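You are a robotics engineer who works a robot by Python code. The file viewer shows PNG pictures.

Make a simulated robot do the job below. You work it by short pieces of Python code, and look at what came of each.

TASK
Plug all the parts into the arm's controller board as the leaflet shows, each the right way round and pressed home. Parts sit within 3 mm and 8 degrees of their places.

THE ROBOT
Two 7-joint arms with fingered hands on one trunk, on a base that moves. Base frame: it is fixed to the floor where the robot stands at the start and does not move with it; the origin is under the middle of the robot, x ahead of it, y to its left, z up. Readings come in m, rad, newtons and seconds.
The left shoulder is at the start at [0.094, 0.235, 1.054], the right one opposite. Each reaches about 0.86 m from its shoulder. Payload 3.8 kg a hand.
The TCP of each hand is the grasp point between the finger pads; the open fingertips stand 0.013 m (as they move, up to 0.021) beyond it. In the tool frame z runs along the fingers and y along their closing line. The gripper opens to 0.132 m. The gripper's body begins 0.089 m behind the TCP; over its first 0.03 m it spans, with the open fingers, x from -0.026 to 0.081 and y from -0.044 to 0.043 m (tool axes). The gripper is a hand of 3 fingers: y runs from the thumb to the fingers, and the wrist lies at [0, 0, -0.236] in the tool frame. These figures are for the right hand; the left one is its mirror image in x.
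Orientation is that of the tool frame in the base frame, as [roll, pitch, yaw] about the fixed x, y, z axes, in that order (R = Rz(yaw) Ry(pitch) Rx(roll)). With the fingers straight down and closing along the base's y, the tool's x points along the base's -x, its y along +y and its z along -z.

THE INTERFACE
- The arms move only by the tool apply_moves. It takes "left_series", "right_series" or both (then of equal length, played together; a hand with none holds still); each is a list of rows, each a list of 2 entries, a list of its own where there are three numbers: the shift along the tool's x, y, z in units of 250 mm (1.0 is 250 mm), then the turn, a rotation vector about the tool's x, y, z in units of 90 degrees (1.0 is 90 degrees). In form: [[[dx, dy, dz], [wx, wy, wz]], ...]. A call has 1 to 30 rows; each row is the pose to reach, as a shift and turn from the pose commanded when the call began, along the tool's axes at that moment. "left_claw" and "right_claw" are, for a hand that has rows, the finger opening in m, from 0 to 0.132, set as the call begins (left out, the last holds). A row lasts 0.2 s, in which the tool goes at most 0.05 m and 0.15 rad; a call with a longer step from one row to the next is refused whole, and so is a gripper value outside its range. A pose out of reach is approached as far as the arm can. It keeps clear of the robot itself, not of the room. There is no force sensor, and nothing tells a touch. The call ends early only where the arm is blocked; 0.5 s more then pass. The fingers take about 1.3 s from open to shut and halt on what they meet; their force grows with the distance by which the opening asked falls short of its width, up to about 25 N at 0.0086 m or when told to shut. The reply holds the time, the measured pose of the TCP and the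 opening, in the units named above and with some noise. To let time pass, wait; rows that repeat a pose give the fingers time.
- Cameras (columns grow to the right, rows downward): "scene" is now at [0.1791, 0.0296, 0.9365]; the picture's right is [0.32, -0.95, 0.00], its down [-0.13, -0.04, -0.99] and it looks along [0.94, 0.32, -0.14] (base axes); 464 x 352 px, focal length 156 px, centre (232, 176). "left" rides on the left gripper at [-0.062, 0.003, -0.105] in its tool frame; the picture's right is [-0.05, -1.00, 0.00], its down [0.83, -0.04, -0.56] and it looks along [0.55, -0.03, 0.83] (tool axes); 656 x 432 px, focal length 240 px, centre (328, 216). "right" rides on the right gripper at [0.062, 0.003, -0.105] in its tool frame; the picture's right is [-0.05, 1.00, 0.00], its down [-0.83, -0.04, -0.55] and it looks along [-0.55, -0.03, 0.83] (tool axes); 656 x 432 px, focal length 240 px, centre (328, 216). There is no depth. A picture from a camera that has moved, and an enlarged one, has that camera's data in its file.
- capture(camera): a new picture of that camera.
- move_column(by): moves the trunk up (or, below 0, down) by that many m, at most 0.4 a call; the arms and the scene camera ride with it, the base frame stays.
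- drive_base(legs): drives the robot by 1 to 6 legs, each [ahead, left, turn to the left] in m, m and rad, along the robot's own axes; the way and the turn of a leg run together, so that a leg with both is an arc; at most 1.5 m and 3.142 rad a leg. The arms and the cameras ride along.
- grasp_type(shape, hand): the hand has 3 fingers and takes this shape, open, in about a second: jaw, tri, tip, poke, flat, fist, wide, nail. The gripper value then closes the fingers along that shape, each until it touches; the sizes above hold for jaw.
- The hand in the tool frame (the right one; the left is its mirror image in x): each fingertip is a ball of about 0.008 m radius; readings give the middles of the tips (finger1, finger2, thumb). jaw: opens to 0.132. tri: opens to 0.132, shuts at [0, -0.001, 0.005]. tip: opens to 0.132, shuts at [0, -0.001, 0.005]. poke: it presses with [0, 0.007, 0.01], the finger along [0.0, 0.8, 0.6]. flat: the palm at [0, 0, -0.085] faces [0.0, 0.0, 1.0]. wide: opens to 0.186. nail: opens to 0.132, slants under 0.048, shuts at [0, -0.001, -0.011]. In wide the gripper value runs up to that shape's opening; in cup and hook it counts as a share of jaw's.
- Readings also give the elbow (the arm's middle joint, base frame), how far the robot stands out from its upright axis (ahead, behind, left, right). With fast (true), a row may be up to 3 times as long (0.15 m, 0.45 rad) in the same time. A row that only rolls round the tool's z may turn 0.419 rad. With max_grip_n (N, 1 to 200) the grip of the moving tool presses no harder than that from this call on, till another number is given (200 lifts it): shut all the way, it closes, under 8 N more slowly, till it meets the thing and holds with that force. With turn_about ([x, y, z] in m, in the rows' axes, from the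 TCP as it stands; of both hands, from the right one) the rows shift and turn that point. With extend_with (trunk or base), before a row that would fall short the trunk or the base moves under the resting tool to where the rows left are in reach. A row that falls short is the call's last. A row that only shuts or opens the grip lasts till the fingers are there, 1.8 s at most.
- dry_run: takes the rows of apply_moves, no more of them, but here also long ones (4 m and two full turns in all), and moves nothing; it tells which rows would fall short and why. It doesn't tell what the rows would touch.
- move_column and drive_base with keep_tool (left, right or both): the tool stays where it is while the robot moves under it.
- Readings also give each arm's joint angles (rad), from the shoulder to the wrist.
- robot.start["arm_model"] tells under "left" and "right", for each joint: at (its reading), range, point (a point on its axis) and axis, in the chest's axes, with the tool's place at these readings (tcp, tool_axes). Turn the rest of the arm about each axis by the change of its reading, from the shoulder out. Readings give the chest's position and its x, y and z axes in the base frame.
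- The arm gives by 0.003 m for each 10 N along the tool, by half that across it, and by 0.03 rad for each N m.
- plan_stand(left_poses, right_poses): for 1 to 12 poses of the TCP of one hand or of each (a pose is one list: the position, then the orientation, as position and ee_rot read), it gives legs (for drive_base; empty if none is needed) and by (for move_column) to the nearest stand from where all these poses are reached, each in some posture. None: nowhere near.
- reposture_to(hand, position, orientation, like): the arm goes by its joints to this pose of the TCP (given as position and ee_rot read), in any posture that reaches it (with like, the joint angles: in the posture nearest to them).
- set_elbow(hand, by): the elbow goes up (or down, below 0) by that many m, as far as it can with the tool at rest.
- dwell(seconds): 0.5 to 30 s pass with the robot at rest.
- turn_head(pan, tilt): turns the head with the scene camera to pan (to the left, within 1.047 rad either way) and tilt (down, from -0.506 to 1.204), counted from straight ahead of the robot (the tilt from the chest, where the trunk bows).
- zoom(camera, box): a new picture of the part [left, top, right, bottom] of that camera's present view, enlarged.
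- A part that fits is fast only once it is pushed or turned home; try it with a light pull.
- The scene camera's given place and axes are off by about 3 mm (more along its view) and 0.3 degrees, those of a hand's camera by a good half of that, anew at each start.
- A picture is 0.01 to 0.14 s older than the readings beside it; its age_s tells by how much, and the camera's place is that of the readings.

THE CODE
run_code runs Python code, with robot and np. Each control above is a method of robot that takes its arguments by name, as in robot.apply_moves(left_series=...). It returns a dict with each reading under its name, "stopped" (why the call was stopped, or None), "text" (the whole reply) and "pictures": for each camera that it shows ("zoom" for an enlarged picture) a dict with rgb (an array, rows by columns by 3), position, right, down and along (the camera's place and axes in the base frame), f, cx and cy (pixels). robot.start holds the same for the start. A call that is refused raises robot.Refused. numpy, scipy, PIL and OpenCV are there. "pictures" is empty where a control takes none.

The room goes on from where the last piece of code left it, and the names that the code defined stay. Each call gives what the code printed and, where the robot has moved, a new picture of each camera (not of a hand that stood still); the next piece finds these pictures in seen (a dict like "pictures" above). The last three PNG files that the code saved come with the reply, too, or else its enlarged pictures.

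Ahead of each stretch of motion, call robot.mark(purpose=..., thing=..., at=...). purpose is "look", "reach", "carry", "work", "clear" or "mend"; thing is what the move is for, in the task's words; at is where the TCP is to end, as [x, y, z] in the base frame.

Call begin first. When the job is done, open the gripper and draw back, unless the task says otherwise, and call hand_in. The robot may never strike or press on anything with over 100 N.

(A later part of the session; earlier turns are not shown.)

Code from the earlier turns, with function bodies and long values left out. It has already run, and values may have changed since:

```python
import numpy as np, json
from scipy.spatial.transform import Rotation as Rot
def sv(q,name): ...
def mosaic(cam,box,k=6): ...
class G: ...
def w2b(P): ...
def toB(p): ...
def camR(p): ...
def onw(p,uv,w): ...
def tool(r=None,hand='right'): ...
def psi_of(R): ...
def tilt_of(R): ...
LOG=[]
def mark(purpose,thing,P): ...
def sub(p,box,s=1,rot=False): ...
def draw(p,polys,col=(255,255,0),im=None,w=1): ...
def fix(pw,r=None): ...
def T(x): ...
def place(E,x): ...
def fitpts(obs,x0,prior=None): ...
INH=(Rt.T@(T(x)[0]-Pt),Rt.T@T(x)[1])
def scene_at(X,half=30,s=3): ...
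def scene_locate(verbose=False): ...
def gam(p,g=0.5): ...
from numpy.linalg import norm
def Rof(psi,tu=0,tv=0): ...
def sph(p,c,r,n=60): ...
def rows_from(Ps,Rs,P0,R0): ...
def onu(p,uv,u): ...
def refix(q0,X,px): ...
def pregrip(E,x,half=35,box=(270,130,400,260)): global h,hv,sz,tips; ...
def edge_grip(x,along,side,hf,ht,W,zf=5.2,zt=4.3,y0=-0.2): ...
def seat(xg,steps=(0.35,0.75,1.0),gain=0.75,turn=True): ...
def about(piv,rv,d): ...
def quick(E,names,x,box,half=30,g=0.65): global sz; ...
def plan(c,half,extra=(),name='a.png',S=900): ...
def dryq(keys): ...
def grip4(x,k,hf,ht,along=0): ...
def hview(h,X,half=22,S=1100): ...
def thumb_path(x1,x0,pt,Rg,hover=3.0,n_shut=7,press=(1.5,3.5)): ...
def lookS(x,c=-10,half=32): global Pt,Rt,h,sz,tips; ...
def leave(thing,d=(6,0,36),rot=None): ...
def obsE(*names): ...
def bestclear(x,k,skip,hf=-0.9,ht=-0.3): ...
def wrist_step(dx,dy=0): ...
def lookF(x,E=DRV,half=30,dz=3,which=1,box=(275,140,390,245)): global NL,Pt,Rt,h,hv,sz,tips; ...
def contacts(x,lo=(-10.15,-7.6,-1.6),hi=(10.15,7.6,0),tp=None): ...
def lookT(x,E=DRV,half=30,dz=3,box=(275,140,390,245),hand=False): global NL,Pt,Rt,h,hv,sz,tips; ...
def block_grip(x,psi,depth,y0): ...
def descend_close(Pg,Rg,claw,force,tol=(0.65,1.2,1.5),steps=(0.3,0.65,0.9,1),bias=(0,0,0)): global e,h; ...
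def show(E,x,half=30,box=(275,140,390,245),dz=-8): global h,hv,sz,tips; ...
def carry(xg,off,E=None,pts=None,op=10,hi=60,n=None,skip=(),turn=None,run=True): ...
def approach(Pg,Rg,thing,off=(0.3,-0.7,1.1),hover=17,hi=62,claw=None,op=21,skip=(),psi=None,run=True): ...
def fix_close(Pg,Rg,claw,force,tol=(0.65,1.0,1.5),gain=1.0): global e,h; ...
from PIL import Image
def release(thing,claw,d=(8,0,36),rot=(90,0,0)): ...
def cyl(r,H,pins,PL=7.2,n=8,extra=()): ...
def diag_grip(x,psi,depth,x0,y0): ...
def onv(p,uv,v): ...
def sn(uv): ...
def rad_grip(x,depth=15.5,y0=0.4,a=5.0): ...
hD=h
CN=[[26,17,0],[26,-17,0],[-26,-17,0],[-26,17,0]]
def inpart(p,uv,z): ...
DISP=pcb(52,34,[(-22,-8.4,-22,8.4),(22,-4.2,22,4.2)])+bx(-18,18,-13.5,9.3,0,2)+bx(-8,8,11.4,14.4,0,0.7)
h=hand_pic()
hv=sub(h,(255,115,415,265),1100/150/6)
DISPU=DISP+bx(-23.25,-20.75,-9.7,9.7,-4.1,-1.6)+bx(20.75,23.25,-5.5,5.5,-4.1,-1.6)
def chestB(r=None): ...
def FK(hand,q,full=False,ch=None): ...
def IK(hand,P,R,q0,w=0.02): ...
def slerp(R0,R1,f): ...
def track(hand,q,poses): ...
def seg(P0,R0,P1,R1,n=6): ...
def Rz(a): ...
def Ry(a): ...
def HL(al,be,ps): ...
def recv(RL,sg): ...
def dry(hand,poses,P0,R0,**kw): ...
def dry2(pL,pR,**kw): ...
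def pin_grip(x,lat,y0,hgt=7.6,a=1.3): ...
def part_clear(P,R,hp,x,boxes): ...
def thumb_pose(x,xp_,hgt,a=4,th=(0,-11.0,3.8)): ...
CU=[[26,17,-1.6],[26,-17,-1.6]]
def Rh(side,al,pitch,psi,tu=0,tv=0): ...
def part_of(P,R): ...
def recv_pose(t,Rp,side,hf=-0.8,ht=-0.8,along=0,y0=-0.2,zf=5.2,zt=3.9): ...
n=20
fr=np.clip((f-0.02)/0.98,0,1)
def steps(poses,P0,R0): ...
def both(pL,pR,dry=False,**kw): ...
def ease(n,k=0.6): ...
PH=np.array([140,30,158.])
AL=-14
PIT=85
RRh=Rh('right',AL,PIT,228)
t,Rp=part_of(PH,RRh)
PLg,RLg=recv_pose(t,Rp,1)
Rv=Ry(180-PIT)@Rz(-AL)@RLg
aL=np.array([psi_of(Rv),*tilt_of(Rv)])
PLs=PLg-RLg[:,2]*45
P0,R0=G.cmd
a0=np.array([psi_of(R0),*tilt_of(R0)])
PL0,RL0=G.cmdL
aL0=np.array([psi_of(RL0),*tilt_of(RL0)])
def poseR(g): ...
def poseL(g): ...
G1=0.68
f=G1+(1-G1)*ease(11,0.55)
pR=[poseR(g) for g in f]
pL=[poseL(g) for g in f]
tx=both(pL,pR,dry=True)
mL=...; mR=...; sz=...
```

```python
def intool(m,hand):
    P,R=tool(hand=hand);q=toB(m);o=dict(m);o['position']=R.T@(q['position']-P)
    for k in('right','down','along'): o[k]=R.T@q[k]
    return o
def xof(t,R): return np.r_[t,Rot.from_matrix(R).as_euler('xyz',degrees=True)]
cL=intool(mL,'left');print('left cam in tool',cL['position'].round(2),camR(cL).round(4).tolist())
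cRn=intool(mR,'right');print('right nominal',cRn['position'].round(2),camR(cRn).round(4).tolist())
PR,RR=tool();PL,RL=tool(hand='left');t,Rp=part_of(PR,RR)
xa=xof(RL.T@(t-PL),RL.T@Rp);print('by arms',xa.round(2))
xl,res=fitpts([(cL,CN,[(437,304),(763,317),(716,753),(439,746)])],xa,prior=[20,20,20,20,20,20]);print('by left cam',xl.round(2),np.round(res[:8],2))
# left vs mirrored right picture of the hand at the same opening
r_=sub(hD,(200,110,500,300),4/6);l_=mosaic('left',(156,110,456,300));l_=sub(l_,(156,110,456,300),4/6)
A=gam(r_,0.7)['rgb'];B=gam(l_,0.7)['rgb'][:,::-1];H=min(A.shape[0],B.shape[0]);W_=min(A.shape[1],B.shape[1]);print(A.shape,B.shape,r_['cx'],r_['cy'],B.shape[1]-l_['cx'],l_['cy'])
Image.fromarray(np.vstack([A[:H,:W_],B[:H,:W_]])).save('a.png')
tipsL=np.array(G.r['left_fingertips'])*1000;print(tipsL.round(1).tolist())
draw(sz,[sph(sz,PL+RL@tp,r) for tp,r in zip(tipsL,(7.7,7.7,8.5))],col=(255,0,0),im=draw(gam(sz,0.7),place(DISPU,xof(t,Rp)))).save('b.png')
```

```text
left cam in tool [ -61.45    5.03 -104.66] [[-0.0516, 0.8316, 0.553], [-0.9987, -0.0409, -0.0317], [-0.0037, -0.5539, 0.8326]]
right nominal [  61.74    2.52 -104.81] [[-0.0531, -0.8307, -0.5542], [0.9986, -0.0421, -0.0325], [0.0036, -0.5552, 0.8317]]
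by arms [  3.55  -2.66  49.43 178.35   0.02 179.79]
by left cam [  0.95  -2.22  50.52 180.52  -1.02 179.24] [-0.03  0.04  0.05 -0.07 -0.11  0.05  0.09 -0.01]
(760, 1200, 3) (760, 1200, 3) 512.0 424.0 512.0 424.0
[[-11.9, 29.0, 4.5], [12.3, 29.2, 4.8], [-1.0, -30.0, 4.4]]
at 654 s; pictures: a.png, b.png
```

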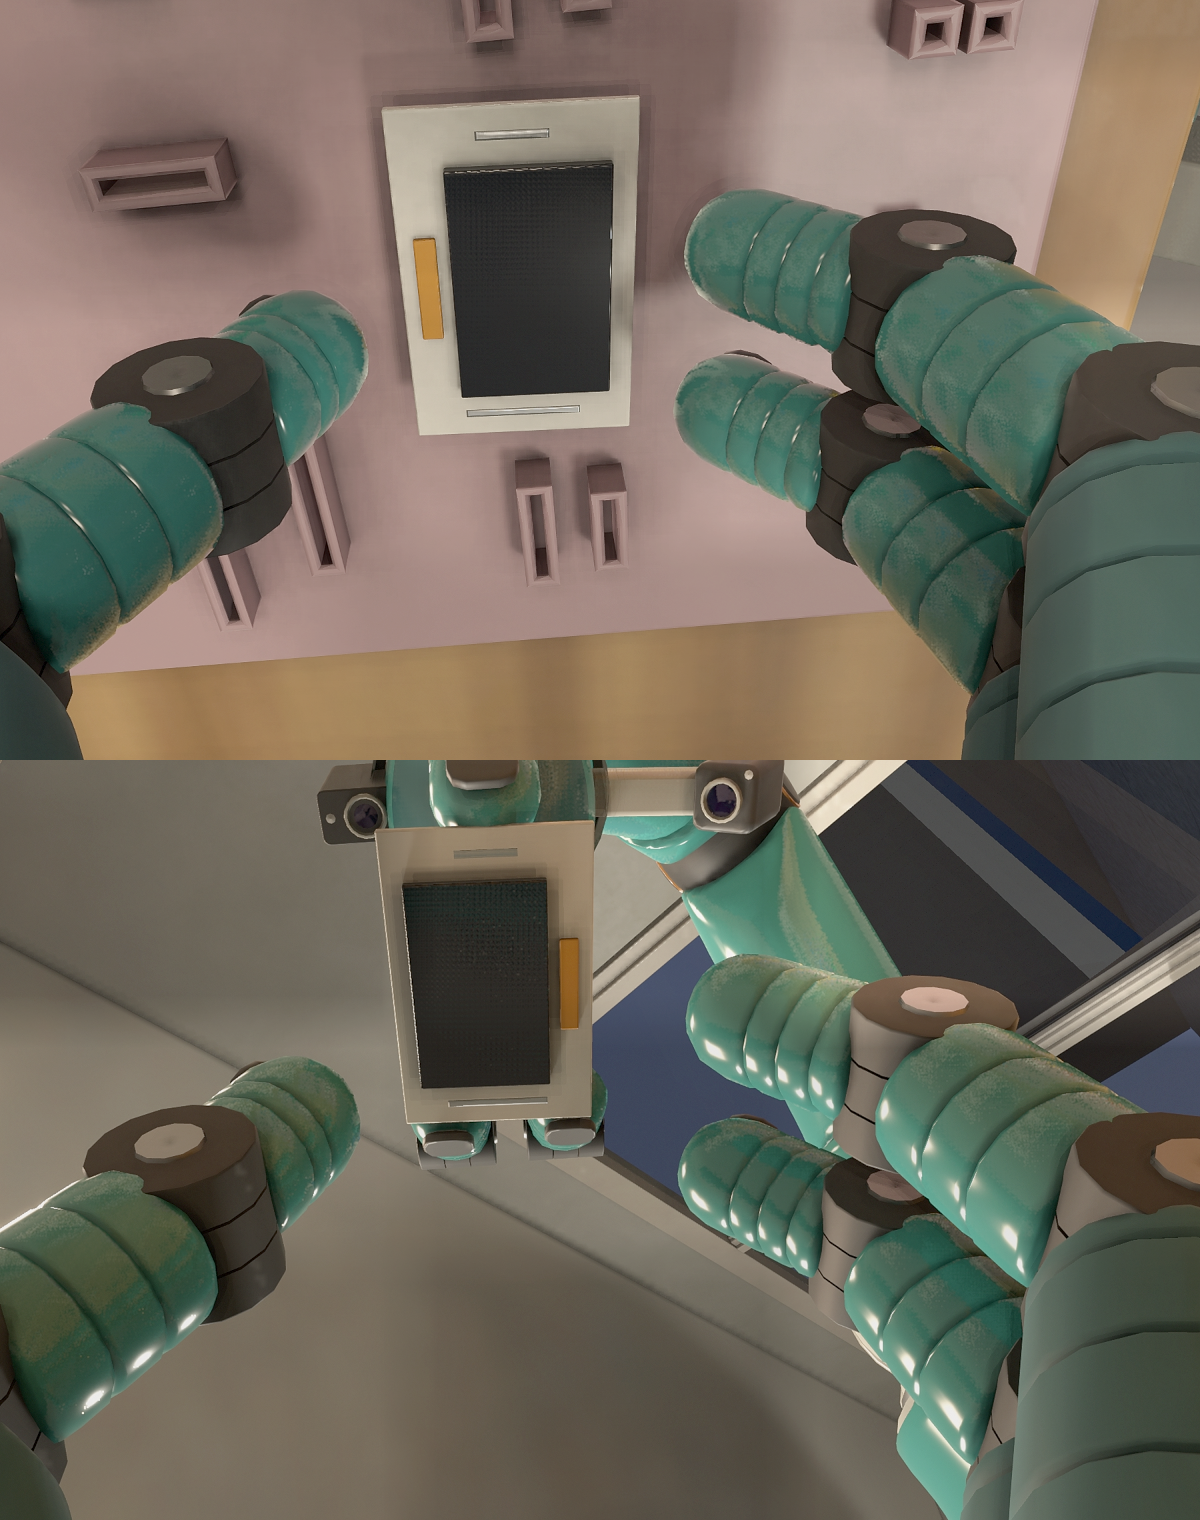

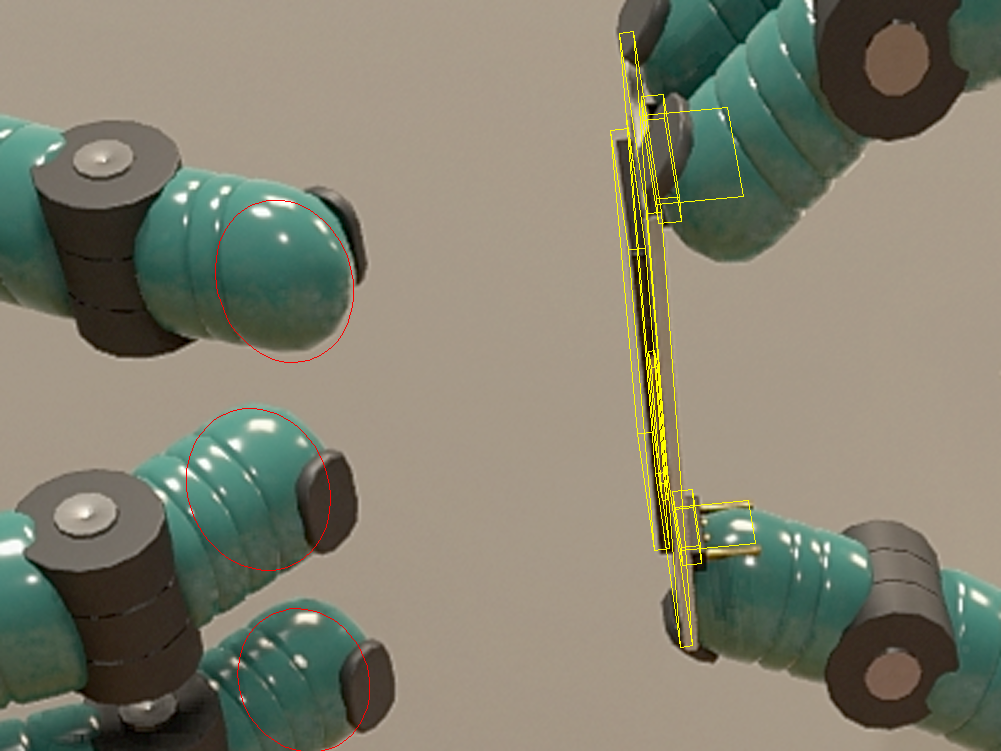

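```python
Mx=np.diag([-1,1,1.]);camL=np.array([-61.75,2.15,-105.1]);camRL=Mx@G.camR@np.diag([-1,1,1.]);print(camRL.round(4),np.linalg.det(camRL))
def asL(m):
    o=dict(m);o['position']=camL.copy();o['right'],o['down'],o['along']=camRL.T;return o
cL=asL(mL)
MS=CN+[[18,9.3,2],[18,-13.5,2],[-18,-13.5,2],[-18,9.3,2]]
xl,res=fitpts([(cL,MS,[(437,304),(763,317),(716,753),(439,746),(506,392),(722,400),(694,702),(502,695)])],xa,prior=[20,20,20,20,20,20]);print('by left cam',xl.round(2),np.round(res[:16],2))
xl4,res=fitpts([(cL,CN,[(437,304),(763,317),(716,753),(439,746)])],xa,prior=[20,20,20,20,20,20]);print('4 corners',xl4.round(2),np.round(res[:8],2))
v=sub(cL,(295,115,375,220),1.7);draw(gam(v,0.7),place(DISP,xl4)).save('a.png')
# scene check: orientation of the display from the edge-on view and the right camera
cR=fix(mR)
obs=[(cR,[[26,17,-1.6],[26,-17,-1.6],[26,17,0],[22,4.2,-11.2],[22,-4.2,-11.2],[-22,-5.6,-11.2],[-22,5.6,-11.2]],[(273,353),(317,683),(272,345),(321,531),(335,624),(835,616),(847,500)])]
xr_,res=fitpts(obs,xof(t,Rp),prior=[20,20,20,20,20,20]);print('right cam',xr_.round(2),'inh',xof(t,Rp).round(2),np.round(res[:14],2))
t2,Rp2=T(xr_);print('by arms 2',xof(RL.T@(t2-PL),RL.T@Rp2).round(2))
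draw(gam(cR,0.7),place(DISPU,xr_)).save('b.png')
draw(gam(sz,0.7),place(DISPU,xof(PL+RL@T(xl4)[0],RL@T(xl4)[1]))).save('c.png')
```

```text
[[-0.0494  0.8309  0.5543]
 [-0.9988 -0.041  -0.0275]
 [-0.0001 -0.555   0.8319]] 1.0000000000000007
by left cam [  0.9   -4.3   49.93 179.9   -0.61 179.22] [-0.21  0.1  -0.06  0.02 -0.13  0.06  0.08 -0.16  0.18 -0.1   0.13 -0.12 -0.05  0.05  0.07  0.14]
4 corners [  0.89  -4.4   50.01 180.73  -1.1  179.36] [-0.03  0.04  0.05 -0.07 -0.11  0.05  0.09 -0.01]
right cam [127.02  33.25 160.35 -97.13  42.93  69.28] inh [127.36  32.69 159.99 -97.66  42.27  69.58] [-0.2  -0.2   0.07  0.15  0.12 -0.08  0.17  0.37 -0.08 -0.27  0.04 -0.04 -0.12  0.07]
by arms 2 [  3.49  -3.25  48.98 179.07  -0.13 179.11]
at 654 s; pictures: a.png, b.png, c.png
```

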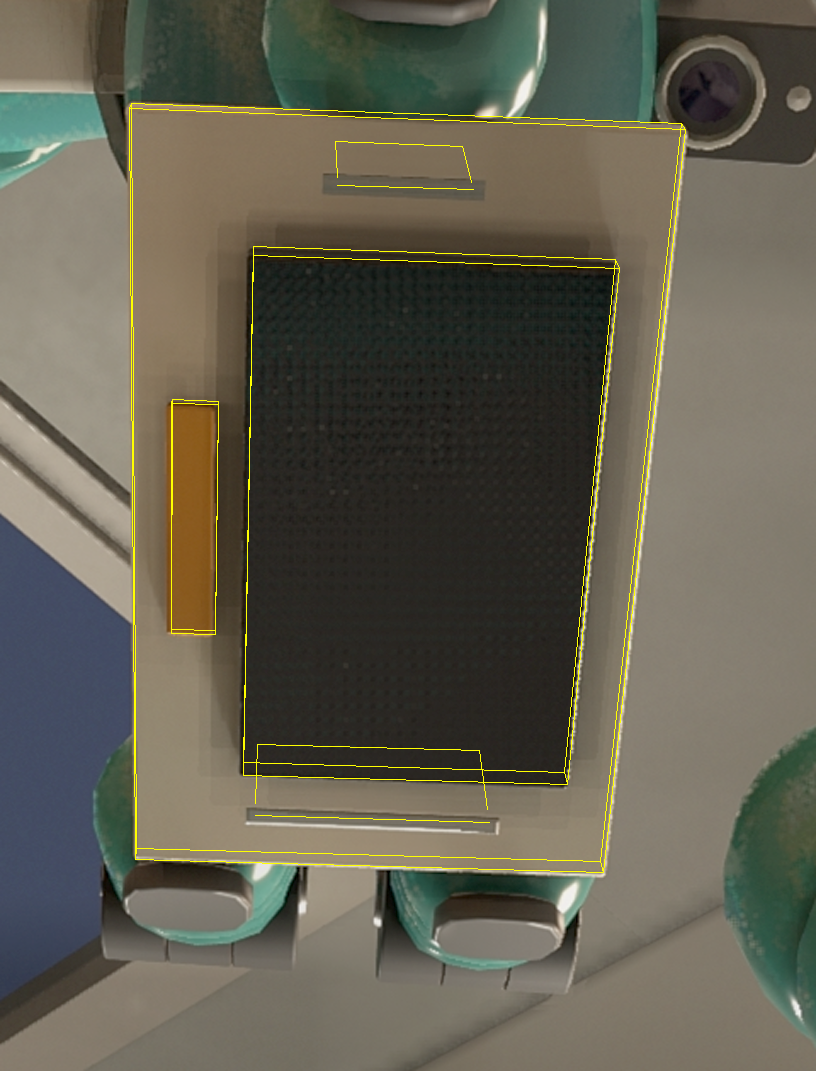

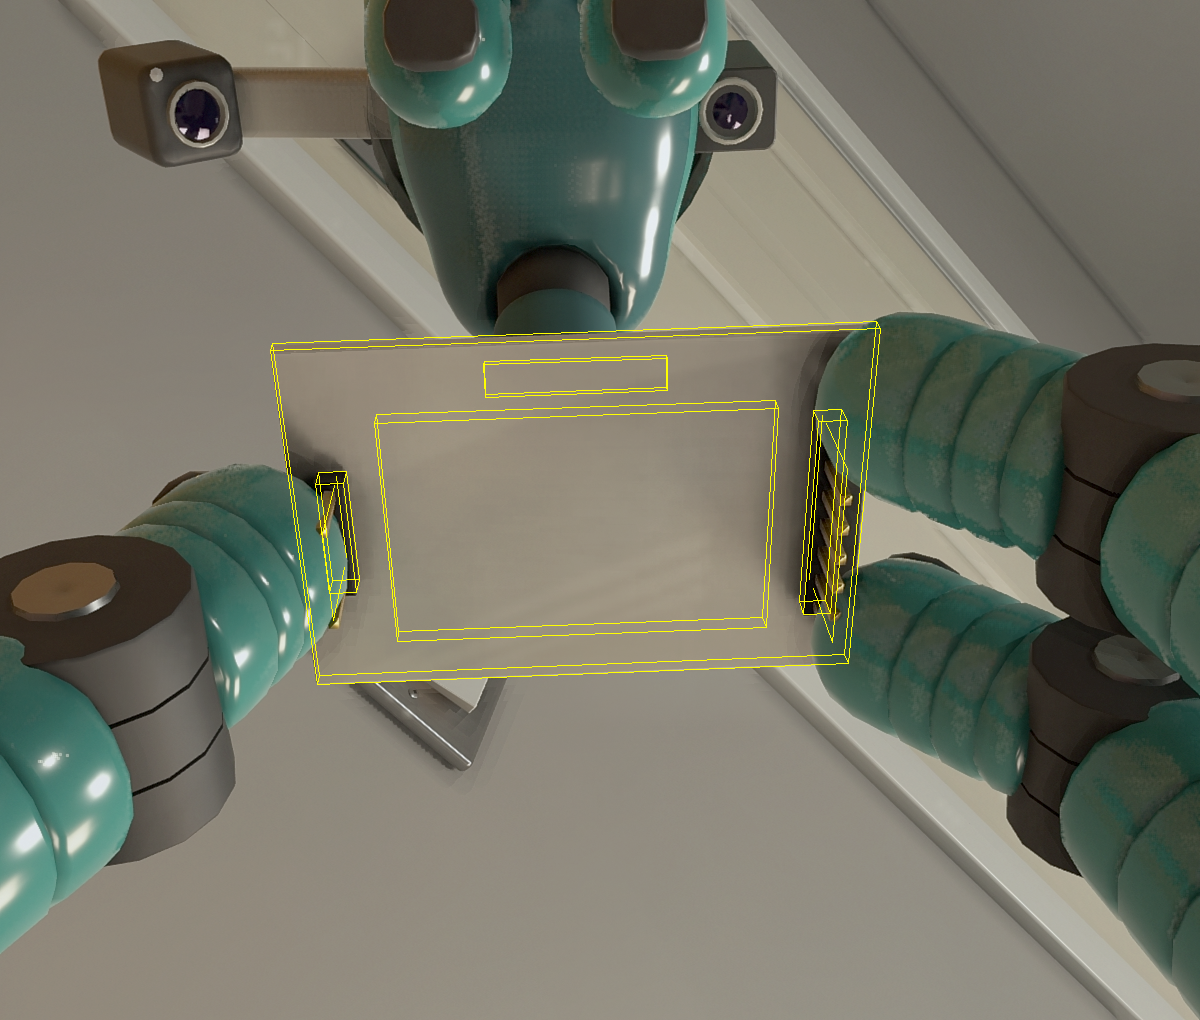

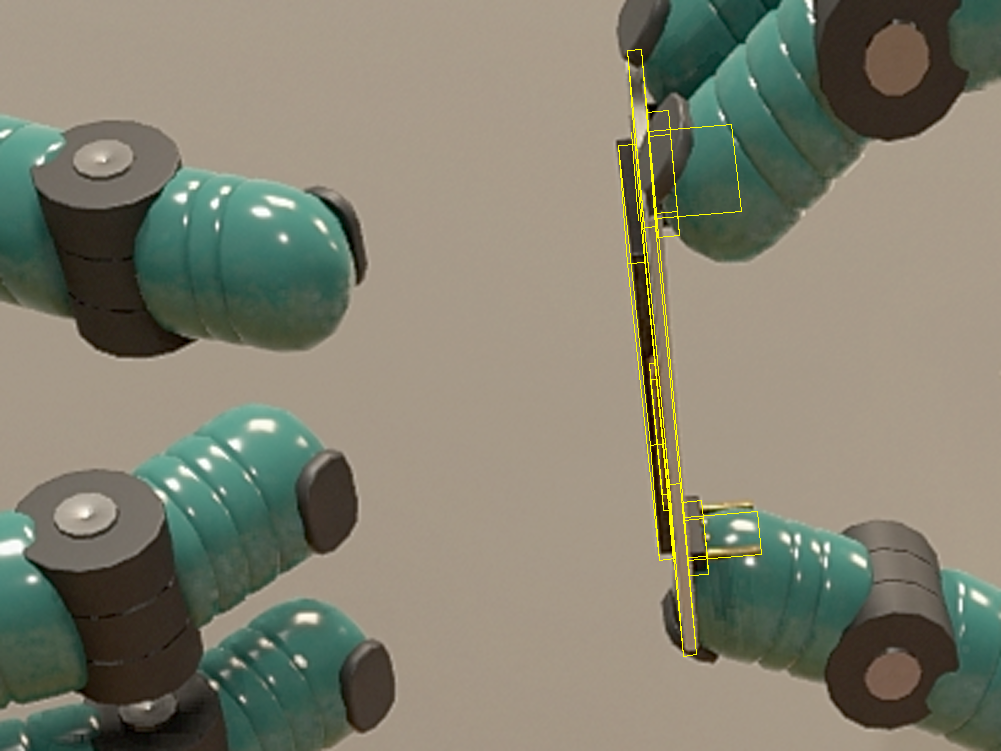

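```python
def left_goal(xl,**kw):
    Pc,Rc=G.cmdL;t,R=T(xl);return recv_pose(Pc+Rc@t,Rc@R,1,**kw)
KW=dict(hf=-0.8,ht=-1.0,zf=5.2,zt=3.6)
xl=np.array([0.9,-4.3,49.95,179.7,-0.6,179.3]);Pg,Rg=left_goal(xl,**KW);Pc,Rc=G.cmdL
dl=Rc.T@(Pg-Pc);print(dl.round(2),np.degrees(Rot.from_matrix(Rc.T@Rg).as_rotvec()).round(2))
pL=[(Pc+Rc@(dl*[a,a,b]),slerp(Rc,Rg,a)) for a,b in ((0.3,0.1),(0.7,0.32),(1,0.58),(1,0.8),(1,0.94),(1,0.99))]
tx=both(pL,None,dry=True);print(tx[:60])
def lookL(x0,box=(265,115,400,265)):
    global mL,cL,vL,sz,tipsL
    mL=mosaic('left',(225,95,435,285));cL=asL(mL);vL=sub(cL,box,1100/(box[3]-box[1])/6);tipsL=np.array(G.r['left_fingertips'])*1000
    draw(gam(vL,0.7),place(DISP,x0)).save('a.png');print('open %.1f'%(G.r['left_opening']*1000),tipsL.round(1).tolist())
    PL,RL=tool(hand='left');scene_locate();sz=scene_at(PL+RL@T(x0)[0],42);sv(gam(sz,0.7),'b.png')
if tx.startswith('every'):
    mark('reach','display',Pg);both(pL,None)
    t,R=T(xl);x0=xof(G.cmdL[1].T@(Pc+Rc@t-G.cmdL[0]),G.cmdL[1].T@Rc@R);print(x0.round(2));lookL(x0)
```

```text
[ 0.86 -4.25 46.45] [-1.87  0.61 -0.69]
every row is in reach
left fingertips at the last pose, as n
t 656.1 left [124.7  35.3 159.2] meas-cmd [-0.28 -0.37 -1.87] [-0.   -0.14  0.33] open 42.3 q [ 1.57  0.75 -0.88  1.54 -0.42  0.87 -0.64] elbow [-336.  -72.   99.]
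t 656.1 right [140.   30.  159.9] meas-cmd [-0.02  0.02  1.92] [-0.05 -0.09  0.04] open 40.8 q [ 0.82  1.52 -0.26  2.1   2.83 -0.57 -2.17] elbow [ 557. -258.  166.]
[ -0.    -0.18   3.96 177.82   0.   180.  ]
open 42.3 [[-11.9, 29.0, 4.5], [12.3, 29.2, 4.8], [-1.0, -30.0, 4.4]]
at 656 s; pictures: scene, left, a.png, b.png
```

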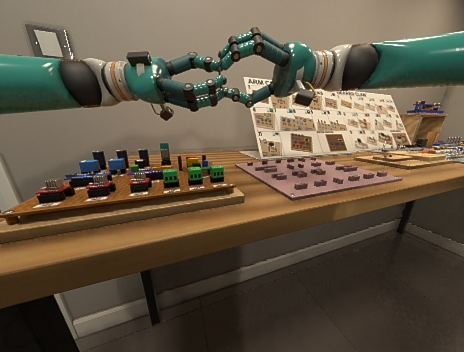

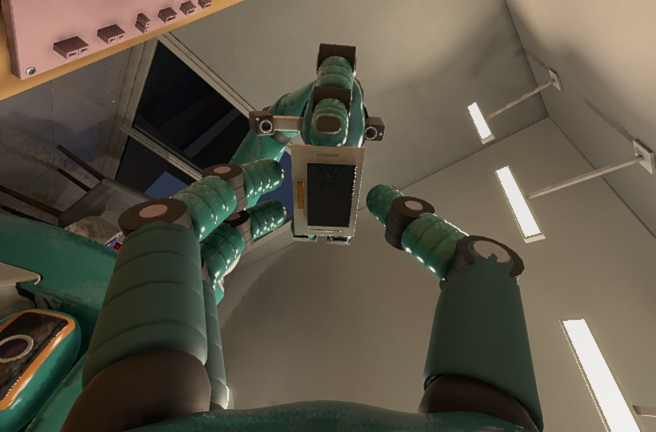

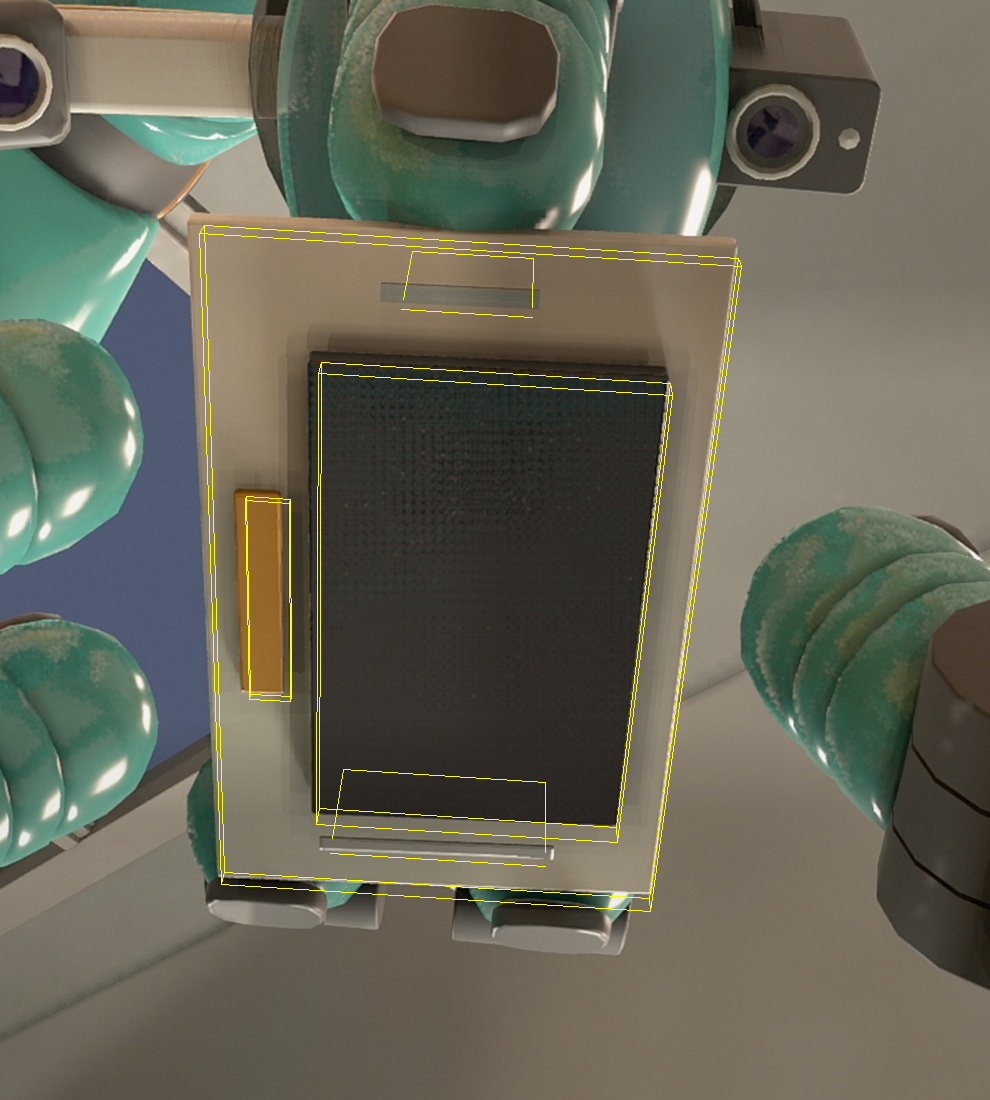

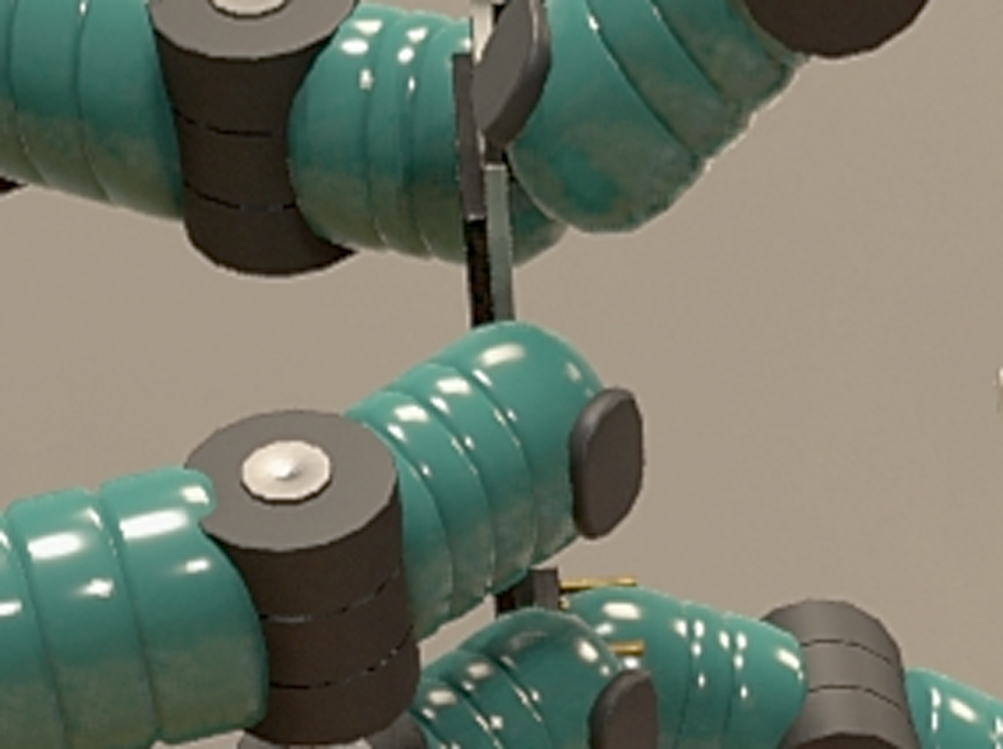

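```python
def fitL(px,x0,prior=(20,20,20,3,3,20),M=None):
    x,res=fitpts([(vL,M or CN,px)],x0,prior=list(prior));print('in left tool',x.round(2),np.round(res[:2*len(px)],2));return x
xl=fitL([(188,222),(737,248),(651,894),(219,877)],x0)
t,R=T(xl);tp=np.array([[-11.9,29,5.2],[11.9,29,5.2],[0,-29.8,3.8]]);print('tips in part',((tp-t)@R).round(2).tolist())
PL,RL=tool(hand='left')
im=draw(gam(sz,0.7),place(DISPU,xof(PL+RL@t,RL@R)));draw(sz,[sph(sz,PL+RL@p,r) for p,r in zip(tp,(7.7,7.7,8.5))],col=(255,0,0),im=im).save('a.png')
mR=mosaic('right',(235,105,435,275));cR=fix(mR);t2,Rp2=T(xr_)
# left tips as the right camera should see them, given the display's pose in both hands
draw(cR,[sph(cR,t2+Rp2@((p-t)@R),r) for p,r in zip(tp,(7.7,7.7,8.5))],col=(255,0,0),im=draw(gam(cR,0.7),place(DISPU,xr_))).save('b.png')
```

```text
in left tool [ -1.27   0.17   3.52 179.27   1.04 179.56] [ 0.01  0.03  0.   -0.03 -0.01  0.03  0.   -0.02]
tips in part [[10.82, 28.77, -1.51], [-12.97, 28.95, -1.08], [-1.5, -29.95, -0.63]]
at 656 s; pictures: a.png, b.png
```

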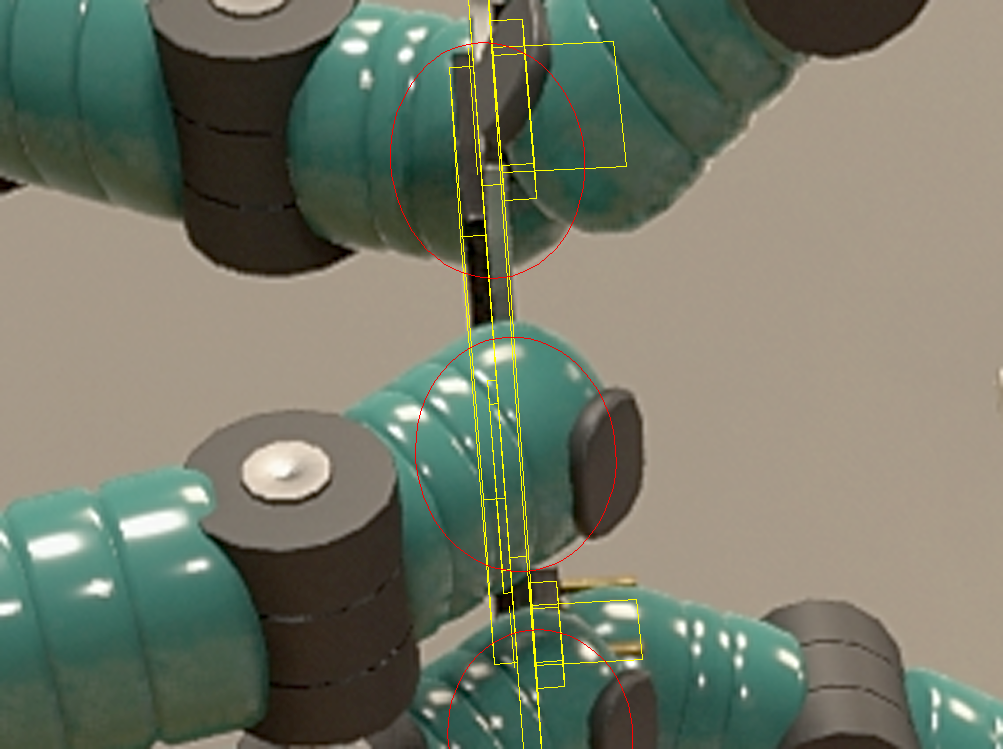

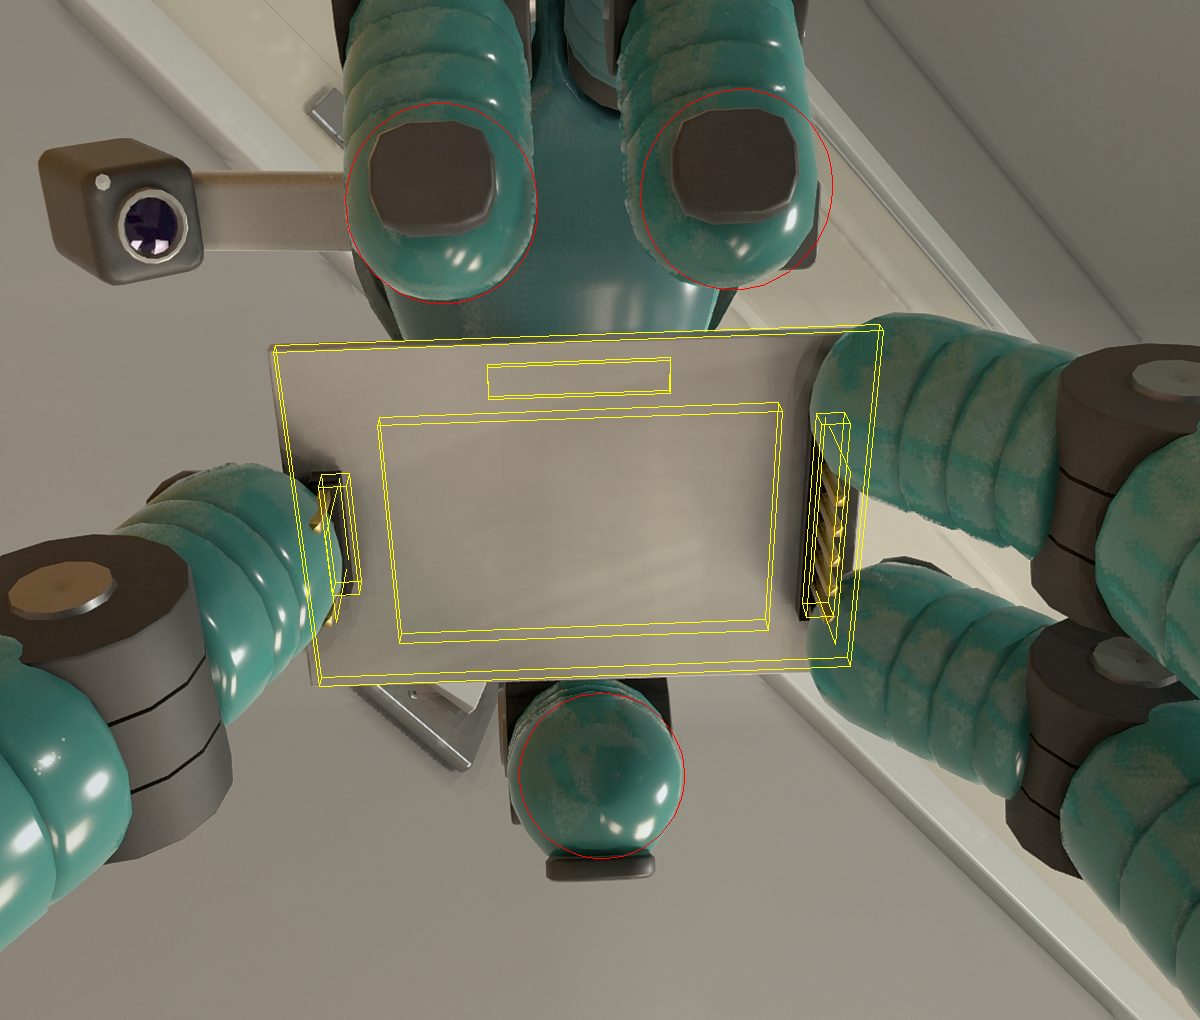

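```python
both([G.cmdL]*5,None,left_claw=0.027,max_grip_n=6)
lookL(xl)
mR=mosaic('right',(235,105,435,275));sv(gam(mR,0.7),'c.png')
```

```text
t 657.6 left [124.6  35.4 159.1] meas-cmd [-0.3  -0.27 -1.97] [-0.12 -0.14  0.33] open 32.2 q [ 1.57  0.75 -0.88  1.55 -0.42  0.87 -0.64] elbow [-336.  -72.   99.]
t 657.6 right [140.   30.  159.8] meas-cmd [-0.02  0.02  1.82] [ 0.02 -0.05  0.1 ] open 40.8 q [ 0.82  1.52 -0.26  2.1   2.83 -0.57 -2.17] elbow [ 557. -258.  166.]
open 32.2 [[-12.1, 24.5, 5.5], [12.0, 23.6, 4.4], [-0.7, -24.1, 4.2]]
at 658 s; pictures: scene, left, a.png, b.png, c.png
```

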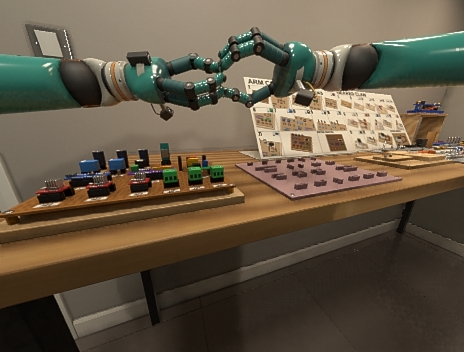

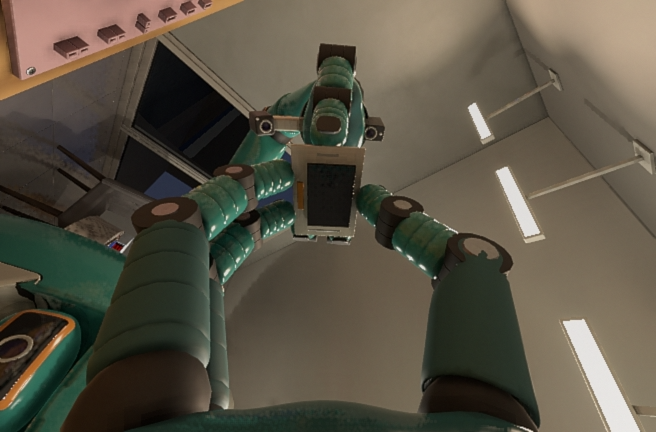

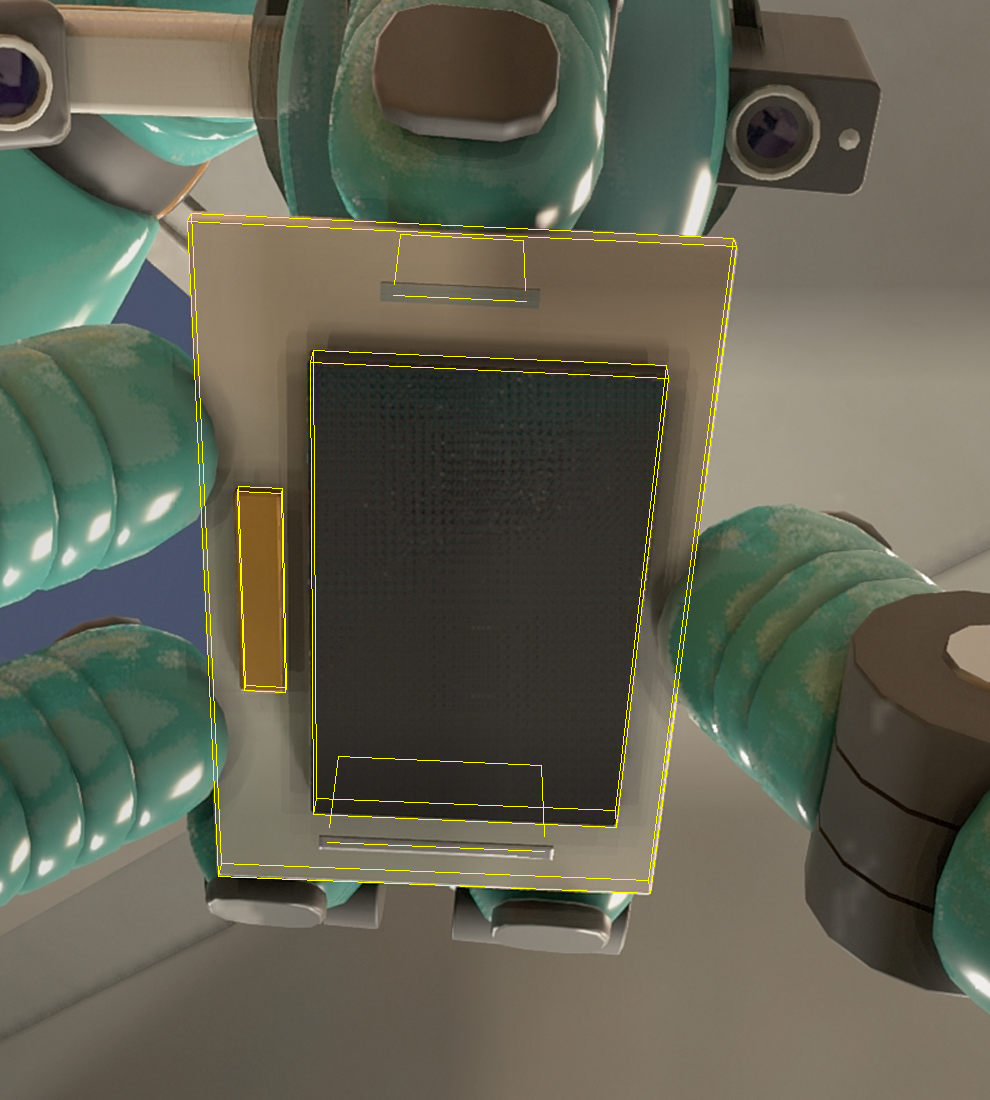

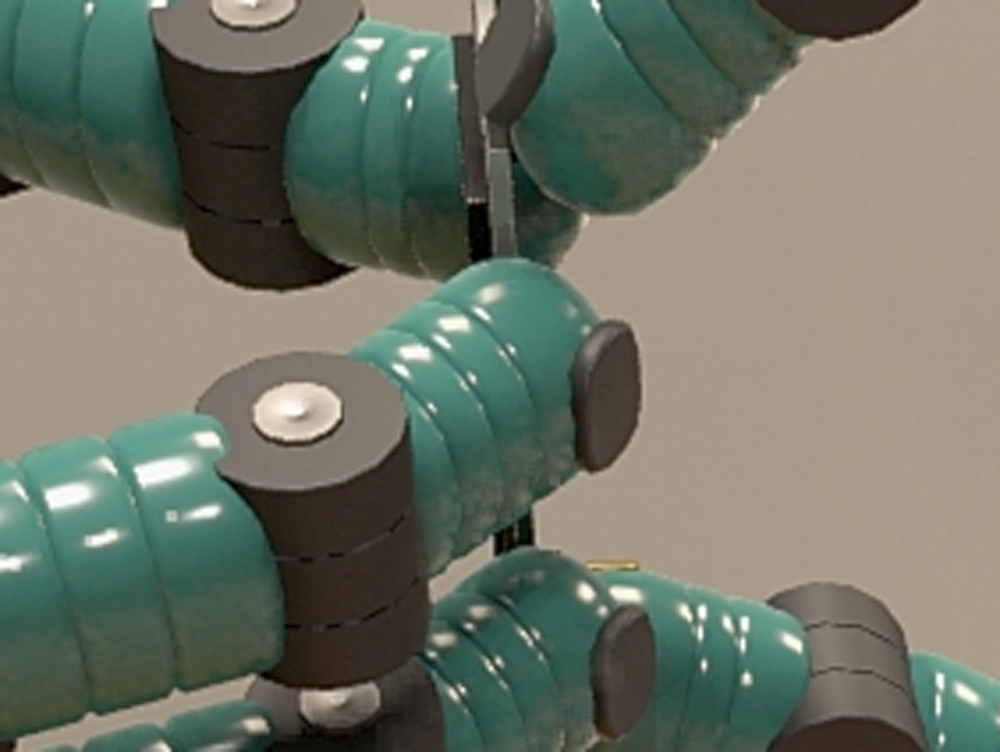

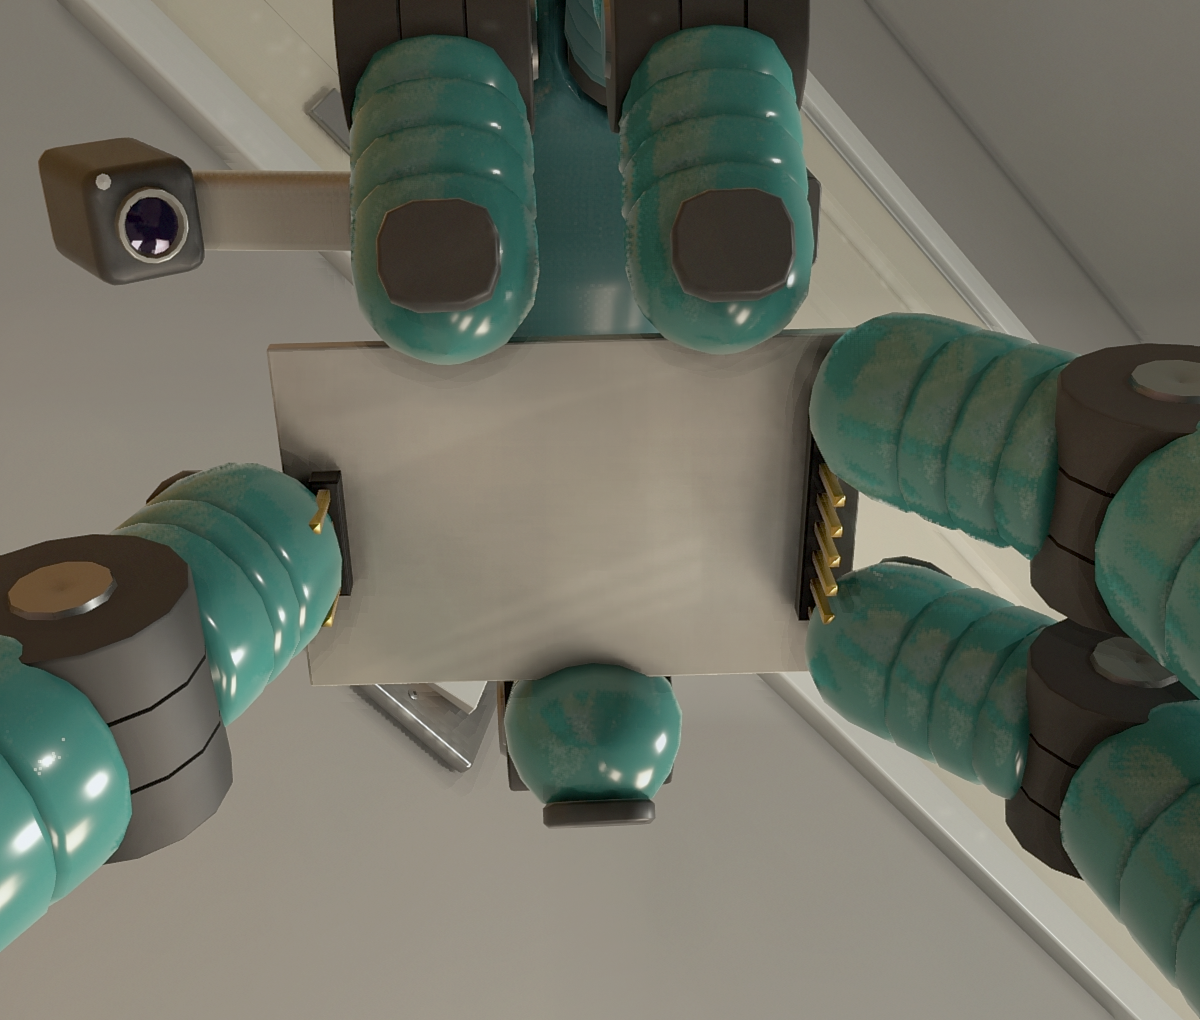

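```python
Pc,Rc=G.cmd;mark('clear','display',Pc-Rc[:,2]*60)
both(None,[(Pc-Rc[:,2]*d,Rc) for d in (0,0,1,8,24,44,60)],right_claw=0.054)
lookL(xl)
```

```text
t 660.4 left [124.9  35.  159.1] meas-cmd [-0.03 -0.63 -1.97] [-0.12 -0.14  0.33] open 31.8 q [ 1.56  0.75 -0.88  1.54 -0.42  0.87 -0.64] elbow [-334.  -71.  103.]
t 660.4 right [198.5  17.4 163.6] meas-cmd [0.52 1.83 0.39] [-0.15 -0.05  0.04] open 53.1 q [ 0.51  1.39  0.15  2.04  2.66 -0.8  -2.02] elbow [ 561. -301.  123.]
open 31.8 [[-12.1, 24.5, 5.5], [12.0, 23.6, 4.4], [-0.7, -24.1, 4.2]]
at 660 s; pictures: scene, right, a.png, b.png
```

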